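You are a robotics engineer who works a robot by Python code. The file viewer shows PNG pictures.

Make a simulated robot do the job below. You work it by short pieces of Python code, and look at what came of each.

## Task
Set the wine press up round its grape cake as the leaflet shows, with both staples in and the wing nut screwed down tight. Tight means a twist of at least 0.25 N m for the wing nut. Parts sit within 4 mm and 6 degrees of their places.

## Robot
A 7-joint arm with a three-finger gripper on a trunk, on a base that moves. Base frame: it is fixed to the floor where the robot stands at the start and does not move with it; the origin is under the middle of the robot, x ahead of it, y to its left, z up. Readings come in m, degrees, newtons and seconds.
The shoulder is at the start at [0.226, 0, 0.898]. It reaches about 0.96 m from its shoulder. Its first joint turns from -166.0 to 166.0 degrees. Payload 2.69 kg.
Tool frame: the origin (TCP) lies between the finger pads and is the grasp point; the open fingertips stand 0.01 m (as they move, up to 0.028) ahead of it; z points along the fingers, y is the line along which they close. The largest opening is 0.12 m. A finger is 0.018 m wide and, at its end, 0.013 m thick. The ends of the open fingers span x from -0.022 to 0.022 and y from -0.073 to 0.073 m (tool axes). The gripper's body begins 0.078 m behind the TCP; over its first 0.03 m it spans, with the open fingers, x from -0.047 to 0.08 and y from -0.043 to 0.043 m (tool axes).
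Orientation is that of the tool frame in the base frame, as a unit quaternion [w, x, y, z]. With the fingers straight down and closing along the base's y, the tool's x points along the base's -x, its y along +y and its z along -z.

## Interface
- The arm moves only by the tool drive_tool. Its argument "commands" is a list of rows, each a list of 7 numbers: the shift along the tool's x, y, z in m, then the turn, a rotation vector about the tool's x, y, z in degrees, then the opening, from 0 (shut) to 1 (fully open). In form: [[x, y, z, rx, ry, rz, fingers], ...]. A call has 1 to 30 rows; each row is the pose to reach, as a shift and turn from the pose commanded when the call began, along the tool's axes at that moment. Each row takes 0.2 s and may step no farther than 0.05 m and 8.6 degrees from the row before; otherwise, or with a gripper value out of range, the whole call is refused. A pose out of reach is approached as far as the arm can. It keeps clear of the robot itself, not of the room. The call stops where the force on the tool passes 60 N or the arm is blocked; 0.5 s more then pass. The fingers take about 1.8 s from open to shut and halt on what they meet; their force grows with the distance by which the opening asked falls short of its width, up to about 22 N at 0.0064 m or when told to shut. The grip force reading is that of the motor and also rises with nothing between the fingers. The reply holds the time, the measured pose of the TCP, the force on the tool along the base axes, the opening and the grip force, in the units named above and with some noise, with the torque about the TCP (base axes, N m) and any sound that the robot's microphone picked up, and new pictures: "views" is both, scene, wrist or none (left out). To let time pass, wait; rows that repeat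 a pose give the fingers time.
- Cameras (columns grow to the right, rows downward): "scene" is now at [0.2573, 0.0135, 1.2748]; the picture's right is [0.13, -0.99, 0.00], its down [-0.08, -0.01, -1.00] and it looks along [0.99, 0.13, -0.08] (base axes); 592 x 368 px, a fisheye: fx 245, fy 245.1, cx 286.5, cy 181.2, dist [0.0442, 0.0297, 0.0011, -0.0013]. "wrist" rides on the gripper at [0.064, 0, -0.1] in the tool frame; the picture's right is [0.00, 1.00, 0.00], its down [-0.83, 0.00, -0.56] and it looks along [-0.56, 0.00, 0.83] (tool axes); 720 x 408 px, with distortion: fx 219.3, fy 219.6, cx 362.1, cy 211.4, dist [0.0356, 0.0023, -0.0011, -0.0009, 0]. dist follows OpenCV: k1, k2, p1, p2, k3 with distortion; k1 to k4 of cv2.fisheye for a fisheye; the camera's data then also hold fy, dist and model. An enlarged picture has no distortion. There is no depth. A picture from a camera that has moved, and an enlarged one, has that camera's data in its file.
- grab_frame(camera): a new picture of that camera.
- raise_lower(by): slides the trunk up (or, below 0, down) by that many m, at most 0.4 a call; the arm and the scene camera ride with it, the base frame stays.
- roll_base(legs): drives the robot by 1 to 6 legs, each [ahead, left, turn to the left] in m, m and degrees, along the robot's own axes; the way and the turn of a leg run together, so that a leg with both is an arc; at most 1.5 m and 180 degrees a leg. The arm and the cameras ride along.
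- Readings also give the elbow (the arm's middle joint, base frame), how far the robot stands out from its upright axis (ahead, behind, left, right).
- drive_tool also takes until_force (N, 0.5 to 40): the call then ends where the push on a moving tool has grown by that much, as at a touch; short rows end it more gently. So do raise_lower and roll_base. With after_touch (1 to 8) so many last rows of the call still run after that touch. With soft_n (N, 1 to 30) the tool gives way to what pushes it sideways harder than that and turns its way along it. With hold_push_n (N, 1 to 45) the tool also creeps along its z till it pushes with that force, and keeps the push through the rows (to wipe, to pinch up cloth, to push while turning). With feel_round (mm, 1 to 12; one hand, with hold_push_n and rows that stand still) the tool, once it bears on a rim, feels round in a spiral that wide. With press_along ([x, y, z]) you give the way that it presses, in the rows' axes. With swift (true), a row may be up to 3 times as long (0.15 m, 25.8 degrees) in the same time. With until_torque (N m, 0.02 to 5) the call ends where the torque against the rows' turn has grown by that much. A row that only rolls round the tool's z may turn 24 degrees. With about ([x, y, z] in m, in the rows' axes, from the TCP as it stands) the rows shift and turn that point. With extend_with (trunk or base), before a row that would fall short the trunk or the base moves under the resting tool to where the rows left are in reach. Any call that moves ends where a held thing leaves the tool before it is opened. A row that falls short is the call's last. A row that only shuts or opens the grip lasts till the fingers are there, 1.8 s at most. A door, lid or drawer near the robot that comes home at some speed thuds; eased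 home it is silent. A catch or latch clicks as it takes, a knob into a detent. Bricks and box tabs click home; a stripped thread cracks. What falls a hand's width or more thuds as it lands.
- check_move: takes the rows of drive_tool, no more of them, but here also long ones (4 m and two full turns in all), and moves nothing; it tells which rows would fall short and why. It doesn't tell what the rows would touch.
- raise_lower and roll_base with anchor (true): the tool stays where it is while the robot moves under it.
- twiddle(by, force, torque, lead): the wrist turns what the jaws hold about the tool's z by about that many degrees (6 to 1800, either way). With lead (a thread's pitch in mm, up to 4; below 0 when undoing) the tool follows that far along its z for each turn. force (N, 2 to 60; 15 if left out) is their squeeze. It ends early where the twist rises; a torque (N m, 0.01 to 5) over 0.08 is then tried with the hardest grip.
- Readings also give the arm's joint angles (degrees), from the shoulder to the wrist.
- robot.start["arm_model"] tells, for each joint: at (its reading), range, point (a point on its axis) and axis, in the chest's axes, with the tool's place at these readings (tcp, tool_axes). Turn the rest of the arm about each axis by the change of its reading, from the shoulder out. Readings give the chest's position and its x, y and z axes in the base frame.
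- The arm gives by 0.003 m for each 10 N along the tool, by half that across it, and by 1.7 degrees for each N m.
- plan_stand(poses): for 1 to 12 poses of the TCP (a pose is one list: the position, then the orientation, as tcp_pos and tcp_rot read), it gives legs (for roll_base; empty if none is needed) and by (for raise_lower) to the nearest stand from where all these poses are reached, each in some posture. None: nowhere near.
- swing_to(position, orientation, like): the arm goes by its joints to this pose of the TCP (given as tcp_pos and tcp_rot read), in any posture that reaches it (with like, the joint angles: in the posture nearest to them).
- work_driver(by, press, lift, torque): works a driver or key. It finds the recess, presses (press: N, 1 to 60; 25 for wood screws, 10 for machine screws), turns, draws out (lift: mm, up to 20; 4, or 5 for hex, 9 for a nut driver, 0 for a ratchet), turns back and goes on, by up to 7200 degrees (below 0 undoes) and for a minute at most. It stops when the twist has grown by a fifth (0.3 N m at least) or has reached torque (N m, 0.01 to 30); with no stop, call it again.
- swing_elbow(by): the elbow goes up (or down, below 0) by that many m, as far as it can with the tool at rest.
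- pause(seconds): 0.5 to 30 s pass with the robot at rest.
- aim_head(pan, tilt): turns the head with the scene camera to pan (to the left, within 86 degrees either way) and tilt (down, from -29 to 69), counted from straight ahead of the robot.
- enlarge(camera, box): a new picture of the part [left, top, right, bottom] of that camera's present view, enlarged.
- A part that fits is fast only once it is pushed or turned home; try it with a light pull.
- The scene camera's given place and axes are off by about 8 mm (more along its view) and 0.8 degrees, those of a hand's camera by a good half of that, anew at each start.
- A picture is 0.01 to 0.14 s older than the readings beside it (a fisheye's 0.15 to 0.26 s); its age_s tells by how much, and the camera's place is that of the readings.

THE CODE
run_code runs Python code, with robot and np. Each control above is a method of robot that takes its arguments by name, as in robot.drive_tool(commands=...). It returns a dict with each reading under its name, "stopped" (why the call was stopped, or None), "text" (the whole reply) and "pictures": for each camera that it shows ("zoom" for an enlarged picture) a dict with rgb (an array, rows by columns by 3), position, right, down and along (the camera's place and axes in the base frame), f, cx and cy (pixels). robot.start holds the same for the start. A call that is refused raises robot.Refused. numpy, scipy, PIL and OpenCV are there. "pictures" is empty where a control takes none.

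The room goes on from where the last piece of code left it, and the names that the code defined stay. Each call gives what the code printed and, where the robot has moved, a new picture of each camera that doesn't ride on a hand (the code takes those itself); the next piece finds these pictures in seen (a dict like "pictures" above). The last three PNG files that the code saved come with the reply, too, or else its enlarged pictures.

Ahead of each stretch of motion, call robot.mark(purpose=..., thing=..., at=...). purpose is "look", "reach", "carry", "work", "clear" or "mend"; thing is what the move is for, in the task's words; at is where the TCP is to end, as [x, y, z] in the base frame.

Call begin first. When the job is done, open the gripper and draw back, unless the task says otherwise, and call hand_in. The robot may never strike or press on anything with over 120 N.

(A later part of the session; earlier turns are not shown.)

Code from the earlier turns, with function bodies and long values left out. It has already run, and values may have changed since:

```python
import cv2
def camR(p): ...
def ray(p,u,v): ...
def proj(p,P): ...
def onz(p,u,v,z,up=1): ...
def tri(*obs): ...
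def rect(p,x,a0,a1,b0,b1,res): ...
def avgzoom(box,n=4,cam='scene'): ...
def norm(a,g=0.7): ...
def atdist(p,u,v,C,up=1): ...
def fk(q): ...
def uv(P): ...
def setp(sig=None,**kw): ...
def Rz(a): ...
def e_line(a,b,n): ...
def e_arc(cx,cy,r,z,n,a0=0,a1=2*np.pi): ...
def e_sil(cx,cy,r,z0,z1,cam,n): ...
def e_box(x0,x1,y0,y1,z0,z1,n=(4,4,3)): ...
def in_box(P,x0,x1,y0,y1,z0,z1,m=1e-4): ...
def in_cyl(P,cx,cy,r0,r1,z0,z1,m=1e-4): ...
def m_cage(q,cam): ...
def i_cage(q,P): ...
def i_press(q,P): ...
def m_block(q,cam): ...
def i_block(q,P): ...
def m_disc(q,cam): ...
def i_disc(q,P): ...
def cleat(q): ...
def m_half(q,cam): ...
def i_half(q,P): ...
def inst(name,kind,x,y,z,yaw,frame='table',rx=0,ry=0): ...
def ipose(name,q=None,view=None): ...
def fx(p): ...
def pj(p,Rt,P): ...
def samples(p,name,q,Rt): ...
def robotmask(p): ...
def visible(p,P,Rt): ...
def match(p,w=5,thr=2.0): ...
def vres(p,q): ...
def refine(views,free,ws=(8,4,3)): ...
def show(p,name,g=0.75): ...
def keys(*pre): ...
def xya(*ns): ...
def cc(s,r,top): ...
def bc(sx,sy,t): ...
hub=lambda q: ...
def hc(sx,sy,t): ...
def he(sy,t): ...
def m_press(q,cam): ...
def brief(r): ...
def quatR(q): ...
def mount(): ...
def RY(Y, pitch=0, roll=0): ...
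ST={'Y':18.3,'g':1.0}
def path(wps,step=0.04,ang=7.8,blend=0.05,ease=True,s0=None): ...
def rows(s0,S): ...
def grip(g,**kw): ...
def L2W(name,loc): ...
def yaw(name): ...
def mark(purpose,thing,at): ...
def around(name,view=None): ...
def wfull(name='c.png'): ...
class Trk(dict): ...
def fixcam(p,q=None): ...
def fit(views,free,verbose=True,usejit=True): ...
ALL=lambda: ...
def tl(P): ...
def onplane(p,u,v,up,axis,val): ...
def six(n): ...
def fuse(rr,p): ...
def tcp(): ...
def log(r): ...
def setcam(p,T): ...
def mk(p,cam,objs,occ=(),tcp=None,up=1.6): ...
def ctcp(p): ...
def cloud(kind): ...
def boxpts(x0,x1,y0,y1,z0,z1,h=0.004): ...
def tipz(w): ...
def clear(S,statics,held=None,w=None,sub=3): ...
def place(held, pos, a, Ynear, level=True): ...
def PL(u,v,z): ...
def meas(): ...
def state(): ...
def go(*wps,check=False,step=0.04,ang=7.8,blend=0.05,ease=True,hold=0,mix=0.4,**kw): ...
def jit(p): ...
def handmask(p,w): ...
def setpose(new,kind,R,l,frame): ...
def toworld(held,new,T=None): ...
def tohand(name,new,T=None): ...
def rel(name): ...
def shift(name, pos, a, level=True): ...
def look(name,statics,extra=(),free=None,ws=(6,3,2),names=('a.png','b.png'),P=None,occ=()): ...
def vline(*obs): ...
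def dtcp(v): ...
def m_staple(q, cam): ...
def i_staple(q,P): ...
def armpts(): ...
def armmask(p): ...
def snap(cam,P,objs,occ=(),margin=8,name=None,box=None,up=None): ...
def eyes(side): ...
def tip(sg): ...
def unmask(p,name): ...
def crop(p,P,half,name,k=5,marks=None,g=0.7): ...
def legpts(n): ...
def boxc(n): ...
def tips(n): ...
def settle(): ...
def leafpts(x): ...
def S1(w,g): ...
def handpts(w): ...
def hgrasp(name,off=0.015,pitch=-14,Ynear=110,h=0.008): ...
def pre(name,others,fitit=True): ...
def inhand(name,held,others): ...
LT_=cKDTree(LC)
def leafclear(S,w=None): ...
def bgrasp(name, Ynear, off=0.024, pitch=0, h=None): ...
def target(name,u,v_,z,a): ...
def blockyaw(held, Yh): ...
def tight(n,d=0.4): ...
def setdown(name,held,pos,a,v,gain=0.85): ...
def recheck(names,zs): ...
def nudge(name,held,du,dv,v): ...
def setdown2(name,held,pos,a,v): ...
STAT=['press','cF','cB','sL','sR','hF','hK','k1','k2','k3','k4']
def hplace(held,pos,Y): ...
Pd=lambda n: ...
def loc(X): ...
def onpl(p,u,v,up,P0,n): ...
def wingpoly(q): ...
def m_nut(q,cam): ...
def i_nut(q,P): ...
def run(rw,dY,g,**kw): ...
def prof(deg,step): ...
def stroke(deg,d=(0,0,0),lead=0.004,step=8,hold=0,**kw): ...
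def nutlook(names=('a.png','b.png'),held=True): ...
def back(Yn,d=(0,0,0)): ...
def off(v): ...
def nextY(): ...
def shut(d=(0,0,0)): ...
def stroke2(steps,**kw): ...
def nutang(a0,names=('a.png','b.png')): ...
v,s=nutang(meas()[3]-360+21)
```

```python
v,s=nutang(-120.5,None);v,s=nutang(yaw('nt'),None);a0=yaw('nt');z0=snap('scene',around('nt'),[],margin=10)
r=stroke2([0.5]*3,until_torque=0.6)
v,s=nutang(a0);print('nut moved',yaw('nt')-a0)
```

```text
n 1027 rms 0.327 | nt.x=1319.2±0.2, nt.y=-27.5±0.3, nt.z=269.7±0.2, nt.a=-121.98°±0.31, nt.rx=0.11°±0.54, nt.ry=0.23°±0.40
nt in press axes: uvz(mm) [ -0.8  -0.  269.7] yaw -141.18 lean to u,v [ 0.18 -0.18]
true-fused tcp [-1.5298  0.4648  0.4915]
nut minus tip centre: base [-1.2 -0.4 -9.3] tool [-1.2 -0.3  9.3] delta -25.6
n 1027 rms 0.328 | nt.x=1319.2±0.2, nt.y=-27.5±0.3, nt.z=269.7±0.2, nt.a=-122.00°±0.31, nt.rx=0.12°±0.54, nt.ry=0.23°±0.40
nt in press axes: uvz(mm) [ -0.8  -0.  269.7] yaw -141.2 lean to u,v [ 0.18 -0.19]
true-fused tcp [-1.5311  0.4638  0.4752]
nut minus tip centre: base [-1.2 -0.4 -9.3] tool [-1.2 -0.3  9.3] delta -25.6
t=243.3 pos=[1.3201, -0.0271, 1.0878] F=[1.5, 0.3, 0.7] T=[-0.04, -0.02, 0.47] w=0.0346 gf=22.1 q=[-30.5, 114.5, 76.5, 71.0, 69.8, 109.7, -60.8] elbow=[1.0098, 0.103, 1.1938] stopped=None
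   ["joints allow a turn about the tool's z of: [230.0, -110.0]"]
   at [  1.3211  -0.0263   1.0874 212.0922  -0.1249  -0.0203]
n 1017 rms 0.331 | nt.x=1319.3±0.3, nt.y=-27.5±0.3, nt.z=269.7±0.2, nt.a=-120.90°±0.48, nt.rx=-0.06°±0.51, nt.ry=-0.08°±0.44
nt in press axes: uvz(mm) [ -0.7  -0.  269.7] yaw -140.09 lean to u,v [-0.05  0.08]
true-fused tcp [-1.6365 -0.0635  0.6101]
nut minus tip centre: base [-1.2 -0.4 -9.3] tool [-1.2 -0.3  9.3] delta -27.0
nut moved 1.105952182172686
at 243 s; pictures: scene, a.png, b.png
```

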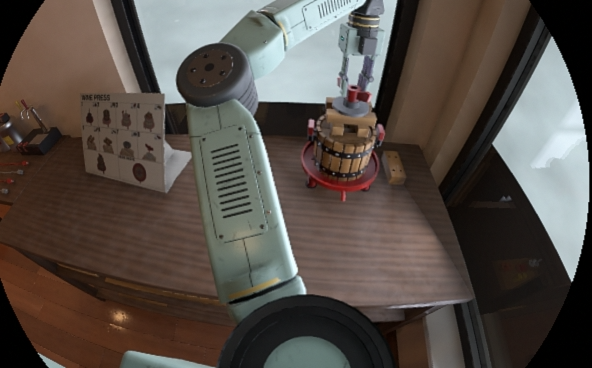

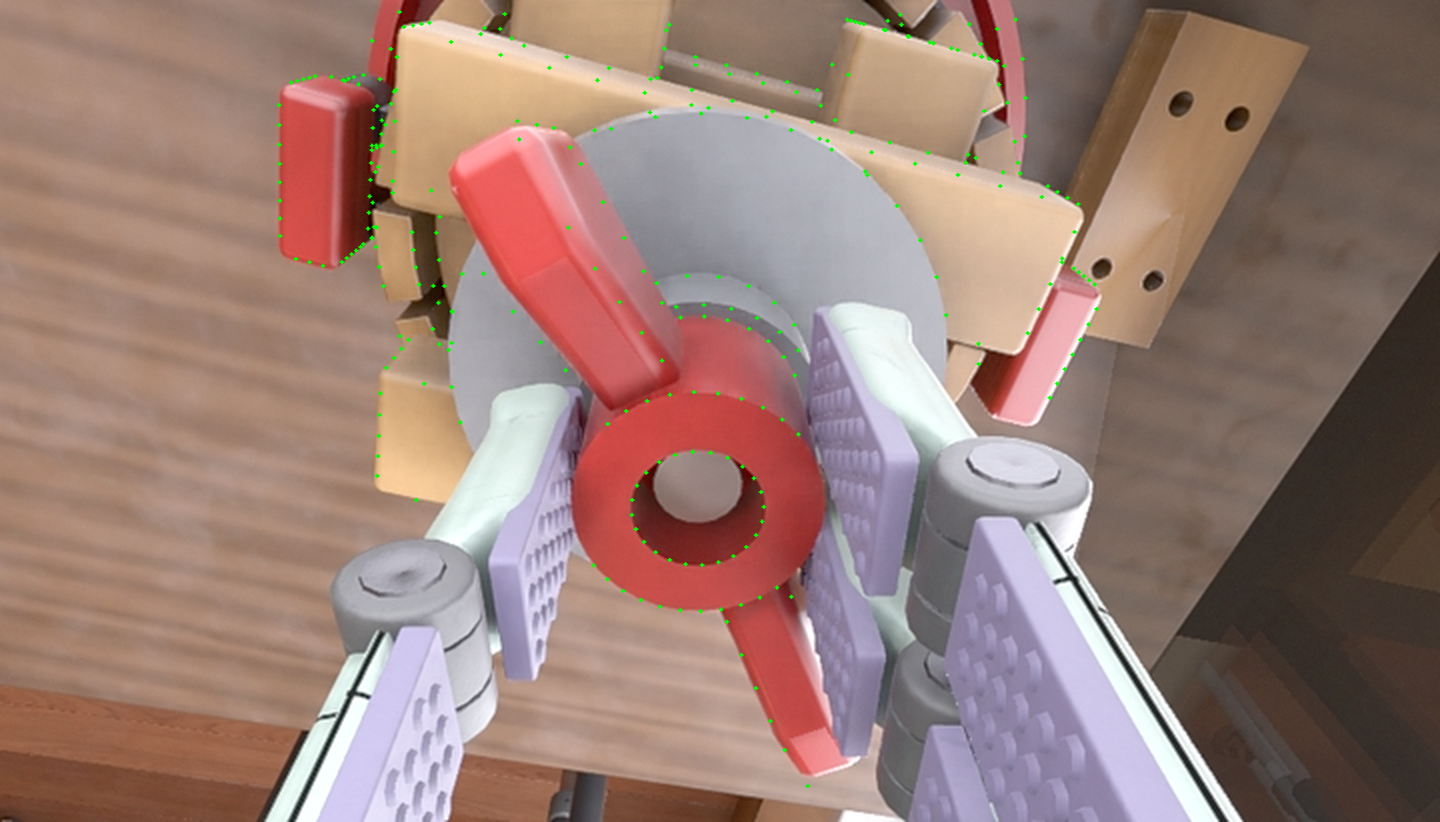

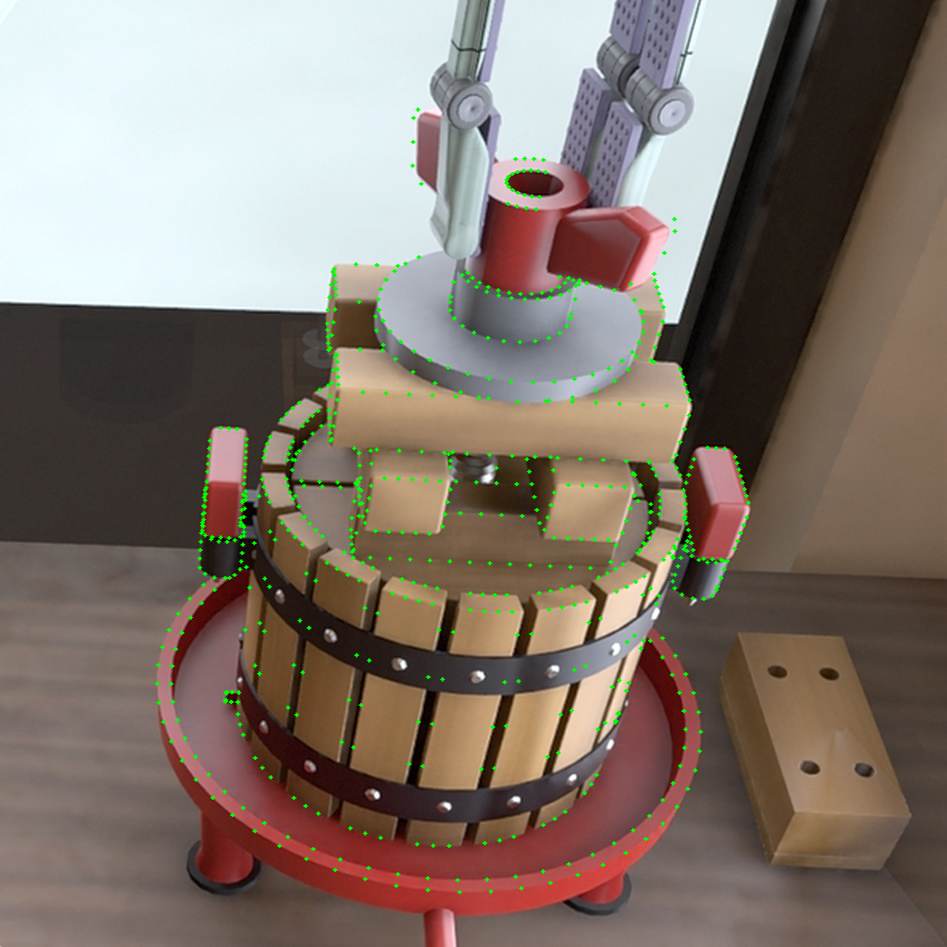

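```python
setp(**{'nt.a':np.radians(-122)})
ST['g']=0.6
WP=[dict(d=[0,0,0.055],b=0.012,g=0.7),dict(p=PL(-0.07,0.19,0.365),g=0.8)]
S=go(*WP,check=True,step=0.035);clear(S,STAT+['nt']);print(leafclear(S)[-1])
ST['g']=0
zt=snap('scene',around('nt'),[],margin=10)
```

```text
9 every row is in reach
press hand [26, 29, 48, 48, 49, 50, 50, 50, 50, 50]
k3 hand [36, 50, 50, 50, 50, 50, 50, 50, 50, 50]
k4 hand [37, 50, 50, 50, 50, 50, 50, 50, 50, 50]
dp hand [18, 33, 50, 50, 50, 50, 50, 50, 50, 50]
nt hand [17, 19, 33, 34, 38, 46, 50, 50, 50, 50]
[284, 370, 404]
at 243 s; pictures: scene, 2115_zoom.png
```

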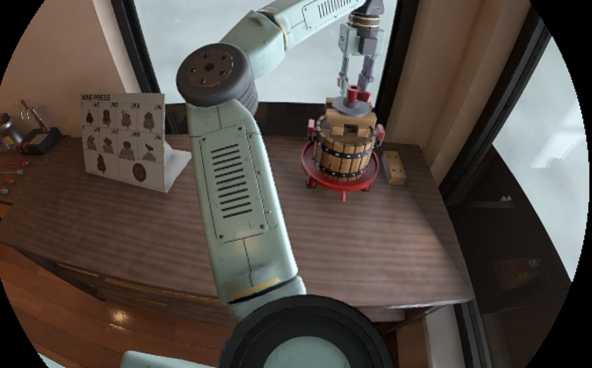

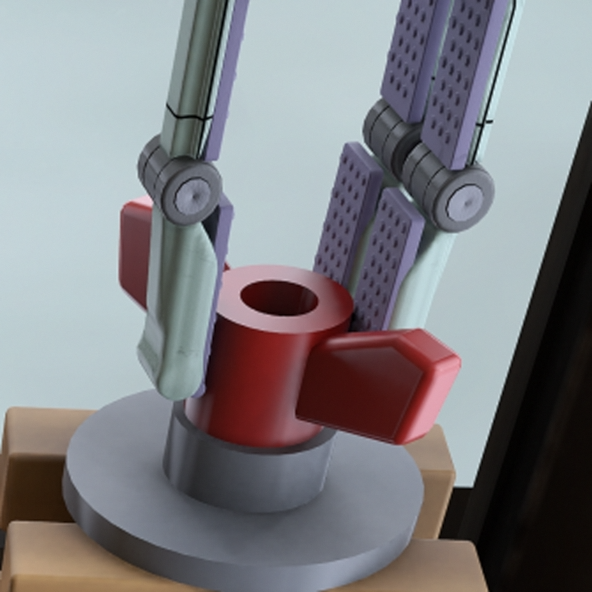

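```python
vT=v
mark('clear','wing nut',WP[-1]['p']);grip(0.6)
go(*WP,step=0.035)
ALLP=STAT+['nt']
s=snap('scene',np.vstack([around('nt'),around('press')]),ALLP,margin=8)
refine([s],xya('nt')+['nt.z'],ws=(4,2));rel('nt')
refine([s,vT],xya('k1','k2','k3','k4','dp','cF','cB','sL','sR','hF','hK')+['sL.z','sR.z'],ws=(4,2))
for n in ALLP[1:]: rel(n)
q=dict(s);q['objs']=[];show(q,'a.png')
l=snap('scene',LT_.data[::20],[],margin=2);show(l,'b.png')
```

```text
t=244.9 pos=[1.3202, -0.0261, 1.088] F=[1.1, 0.1, -0.6] T=[0.0, 0.02, -0.03] w=0.0725 gf=0.0 q=[-30.4, 114.5, 76.4, 70.9, 69.9, 109.8, -59.7] elbow=[1.0098, 0.103, 1.1938] stopped=None
   ['mean force: [0.29, 0.29, -1.02]', "joints allow a turn about the tool's z of: [230.0, -110.0]"]
t=247.1 pos=[1.1904, 0.1317, 1.1447] F=[0.7, -0.6, -0.3] T=[-0.02, 0.0, 0.01] w=0.0956 gf=0.1 q=[-58.7, 117.6, 66.6, 79.9, 63.9, 115.0, -45.7] elbow=[0.8721, 0.18, 1.2149] stopped=None
   ["joints allow a turn about the tool's z of: [210.0, -130.0]"]
   at [  1.191    0.1313   1.1449 211.0068   0.1076   0.4013] err [-0.3  2.2 -2.  -0.   0.2  0.4]
n 776 rms 0.333 | nt.x=1324.6±3.4, nt.y=-26.8±0.5, nt.a=-121.42°±0.69, nt.z=267.2±1.7
nt in press axes: uvz(mm) [  4.5  -1.1 267.2] yaw -140.62 lean to u,v [-0.05  0.08]
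n 1037 rms 0.308 | k1.x=1331.2±0.2, k1.y=-55.4±0.3, k1.a=19.76°±0.28, k2.x=1309.7±0.6, k2.y=3.2±0.3, k2.a=-160.91°±0.29, k3.x=1348.1±0.2, k3.y=-17.9±0.2, k3.a=109.05°±0.19, k4.x=1291.2±0.4, k4.y=-36.8±0.2, k4.a=108.69°±0.52, dp.x=1318.6±0.2, dp.y=-27.9±0.2, dp.a=0.34°±28.64, cF.x=1319.6±0.2, cF.y=-27.4±0.1, cF.a=-160.38°±0.14, cB.x=1319.5±0.3, cB.y=-27.7±0.2, cB.a=19.52°±0.28, sL.x=1288.7±0.3, sL.y=61.7±0.2, sL.a=107.76°±0.67, sR.x=1351.3±0.4, sR.y=-116.5±0.3, sR.a=109.04°±0.98, hF.x=1320.8±0.4, hF.y=-27.8±0.3, hF.a=-160.66°±0.51, hK.x=1320.7±0.3, hK.y=-27.2±0.3, hK.a=18.84°±0.60, sL.z=161.7±0.4, sR.z=161.9±0.5
cF in press axes: uvz(mm) [-0.4 -0.  58.3] yaw -179.58 lean to u,v [0. 0.]
cB in press axes: uvz(mm) [-0.6 -0.3 58.3] yaw 0.32 lean to u,v [0. 0.]
sL in press axes: uvz(mm) [ -0.3  94.3 161.7] yaw 88.56 lean to u,v [0. 0.]
sR in press axes: uvz(mm) [  0.3 -94.6 161.9] yaw 89.84 lean to u,v [0. 0.]
hF in press axes: uvz(mm) [  0.6  -0.7 158.5] yaw -179.86 lean to u,v [0. 0.]
hK in press axes: uvz(mm) [  0.7  -0.1 158.5] yaw -0.36 lean to u,v [0. 0.]
k1 in press axes: uvz(mm) [  1.4 -30.3 198.5] yaw 0.56 lean to u,v [0. 0.]
k2 in press axes: uvz(mm) [  0.4  32.1 198.5] yaw 179.89 lean to u,v [0. 0.]
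k3 in press axes: uvz(mm) [ 29.7  -0.4 222.5] yaw 89.85 lean to u,v [0. 0.]
k4 in press axes: uvz(mm) [-30.3   0.5 222.5] yaw 89.49 lean to u,v [0. 0.]
dp in press axes: uvz(mm) [ -1.4  -0.2 246.5] yaw -18.86 lean to u,v [0. 0.]
nt in press axes: uvz(mm) [  4.5  -1.1 267.2] yaw -140.62 lean to u,v [-0.05  0.08]
at 247 s; pictures: scene, a.png, b.png
```

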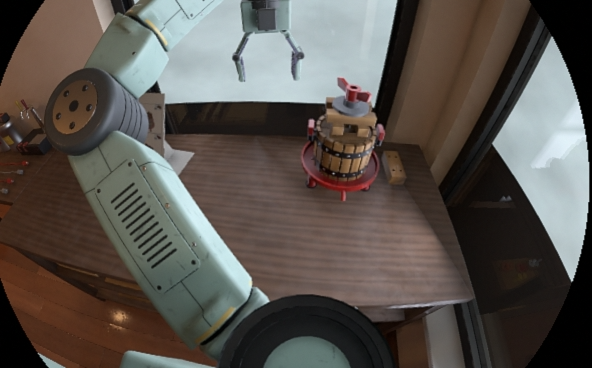

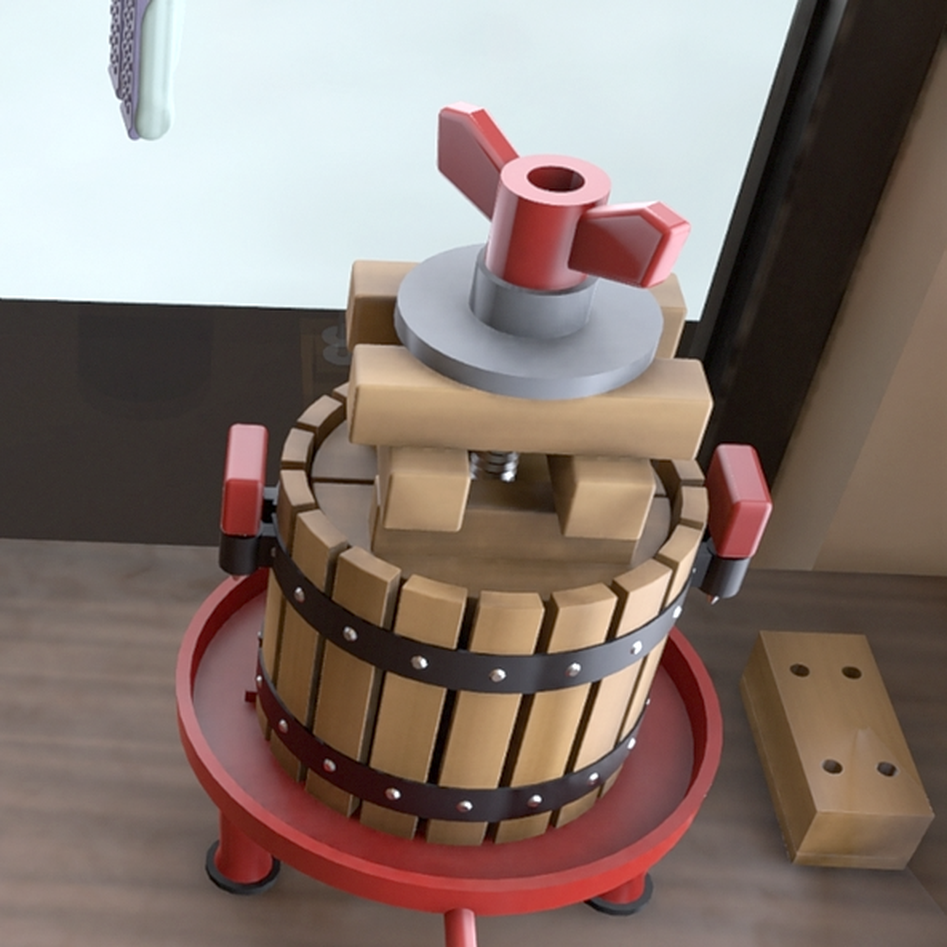

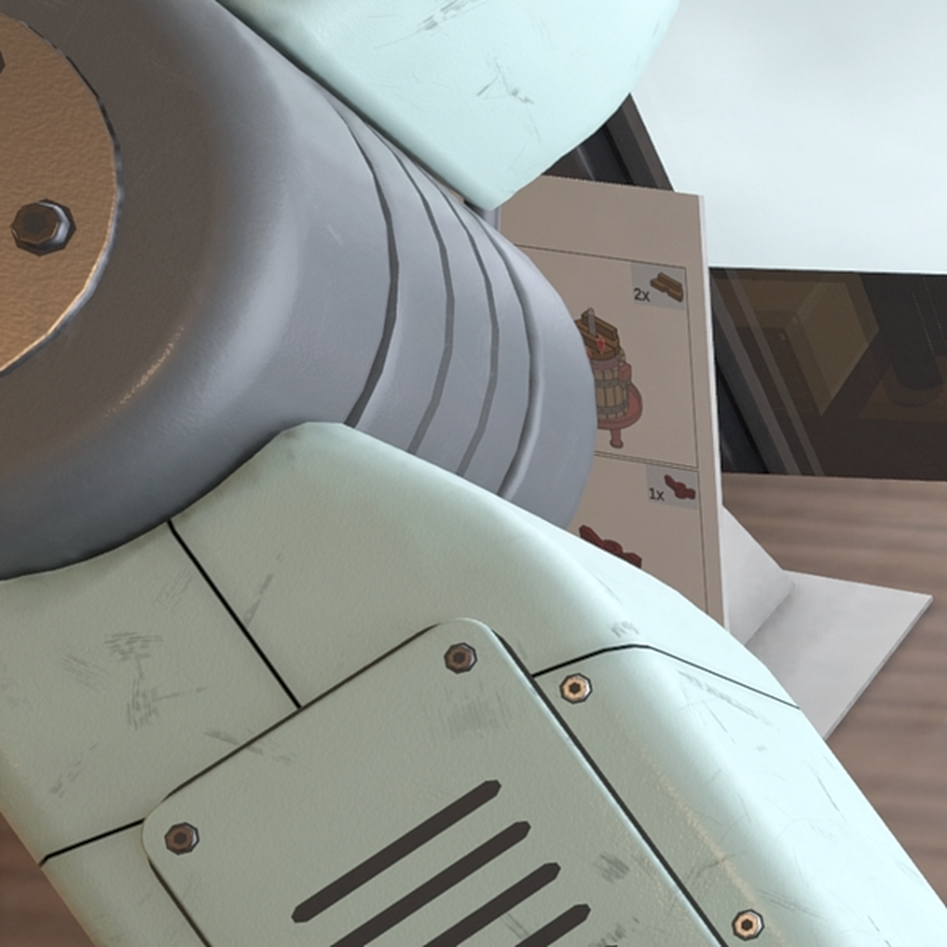

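```python
setp(**{'nt.x':1.3192,'nt.y':-0.0274,'nt.z':0.2697,'nt.rx':0,'nt.ry':0,'nt.a':np.radians(-122)})
z1=snap('scene',around('nt'),['nt','dp','k3','k4'],margin=10)
try:
    w1=snap('wrist',np.vstack([around('nt'),around('dp'),around('k3'),around('k4')]),ALLP,margin=10);VV=[z1,w1]
except Exception as e: print(e);VV=[z1]
refine(VV,xya('nt')+(['nt.z'] if len(VV)>1 else []),ws=(6,3,2));rel('nt')
# warp the picture taken under load into the present one
K=lambda p:np.array([[p['f'],0,p['cx']],[0,p['f'],p['cy']],[0,0,1]])
Hm=K(z1)@camR(z1).T@camR(zt)@np.linalg.inv(K(zt));a=cv2.warpPerspective(zt['rgb'],Hm,(592,592));b=z1['rgb']
def sh(P,h=45):
    c=pj(z1,fixcam(z1),np.atleast_2d(P))[0].astype(int);f=lambda im:im[c[1]-h:c[1]+h,c[0]-h:c[0]+h,1].astype(np.float32)
    return np.round(cv2.phaseCorrelate(f(a),f(b),cv2.createHanningWindow((2*h,2*h),cv2.CV_32F))[0],2)
print('wing tip shift px',sh(L2W('nt',[0.045,0,0.028])),'hub shift px',sh(L2W('nt',[0,0,0.03])),'px per degree',z1['f']/0.58*0.05*np.pi/180)
show(z1,'a.png')
if len(VV)>1: show(w1,'b.png')
```

```text
n 854 rms 0.352 | nt.x=1319.5±0.1, nt.y=-27.3±0.1, nt.a=-121.68°±0.24, nt.z=269.7±0.1
nt in press axes: uvz(mm) [ -0.5   0.1 269.7] yaw -140.88 lean to u,v [0. 0.]
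wing tip shift px [ 0.21 -1.74] hub shift px [ 0.75 -2.02] px per degree 3.304841122418573
at 247 s; pictures: a.png, b.png
```

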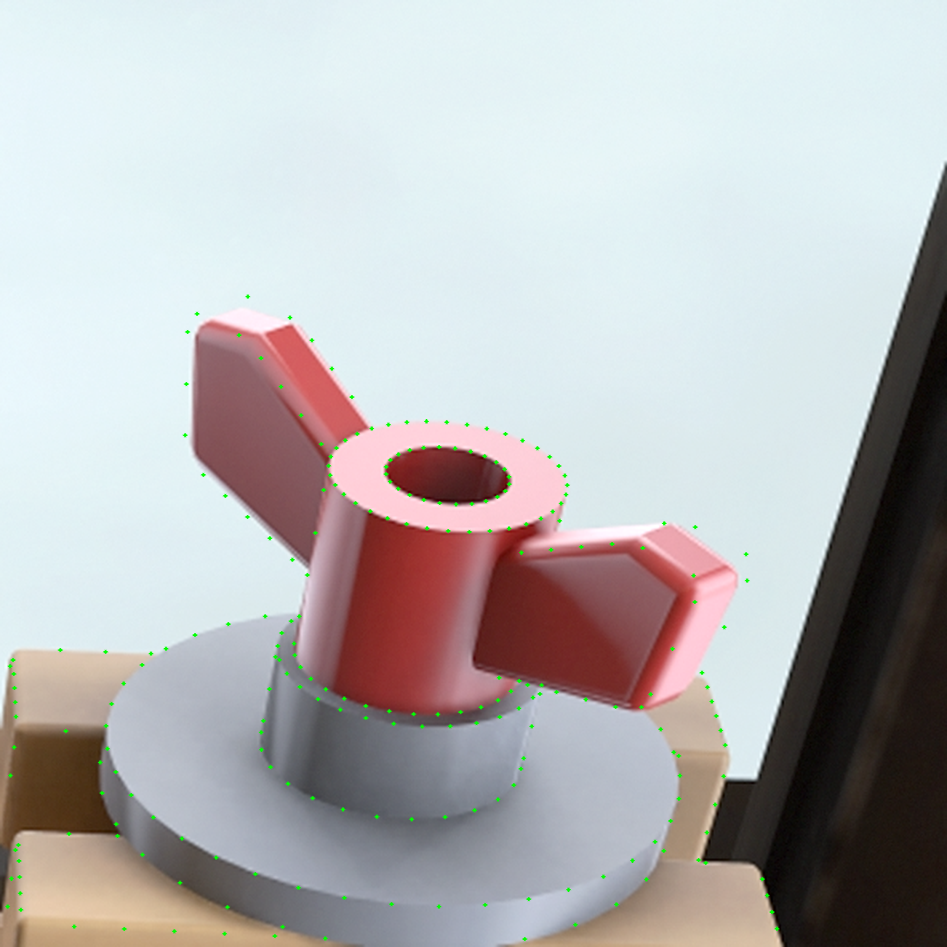

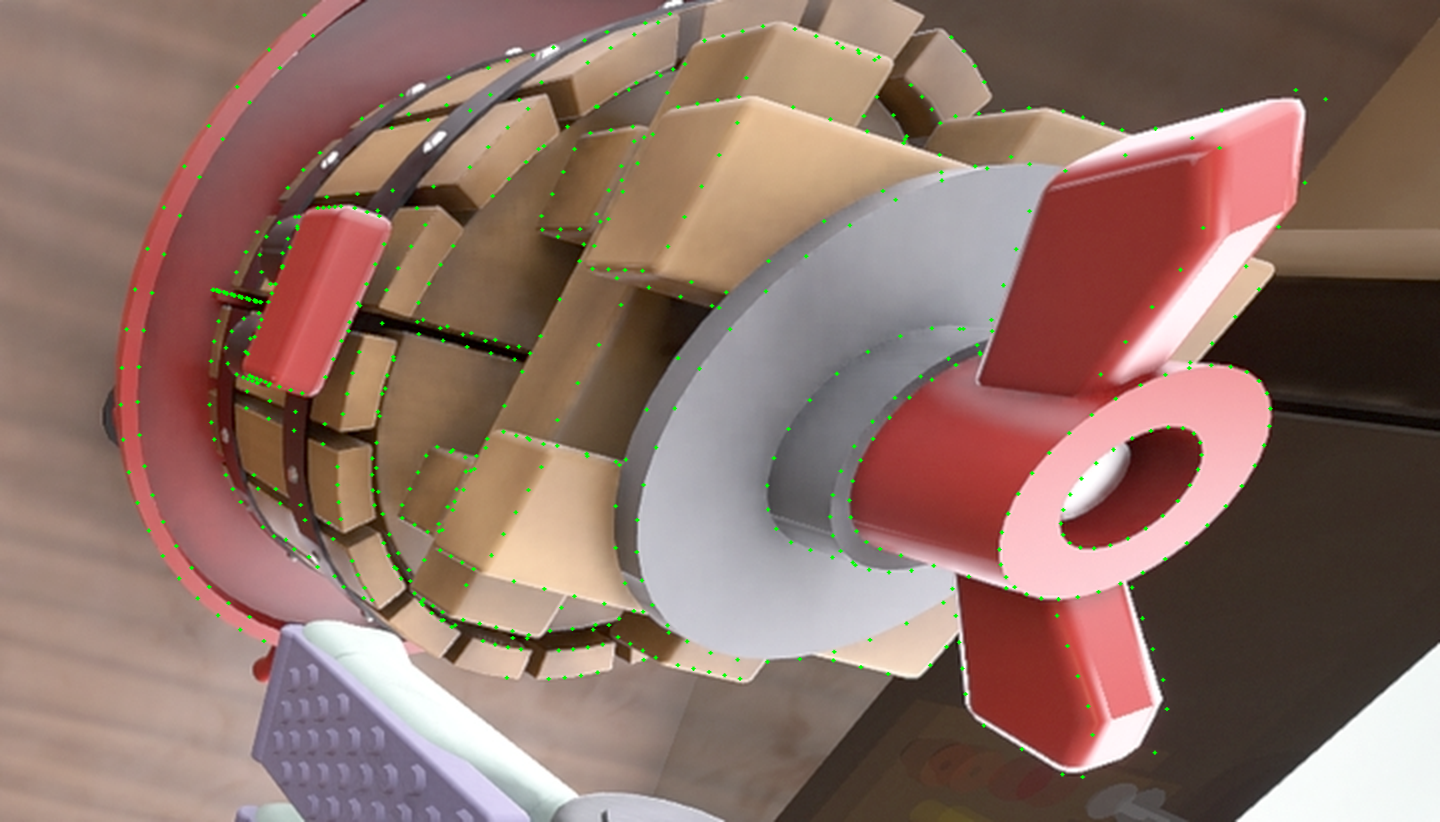

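Request:
hand_in()

```text
Handed in.
```

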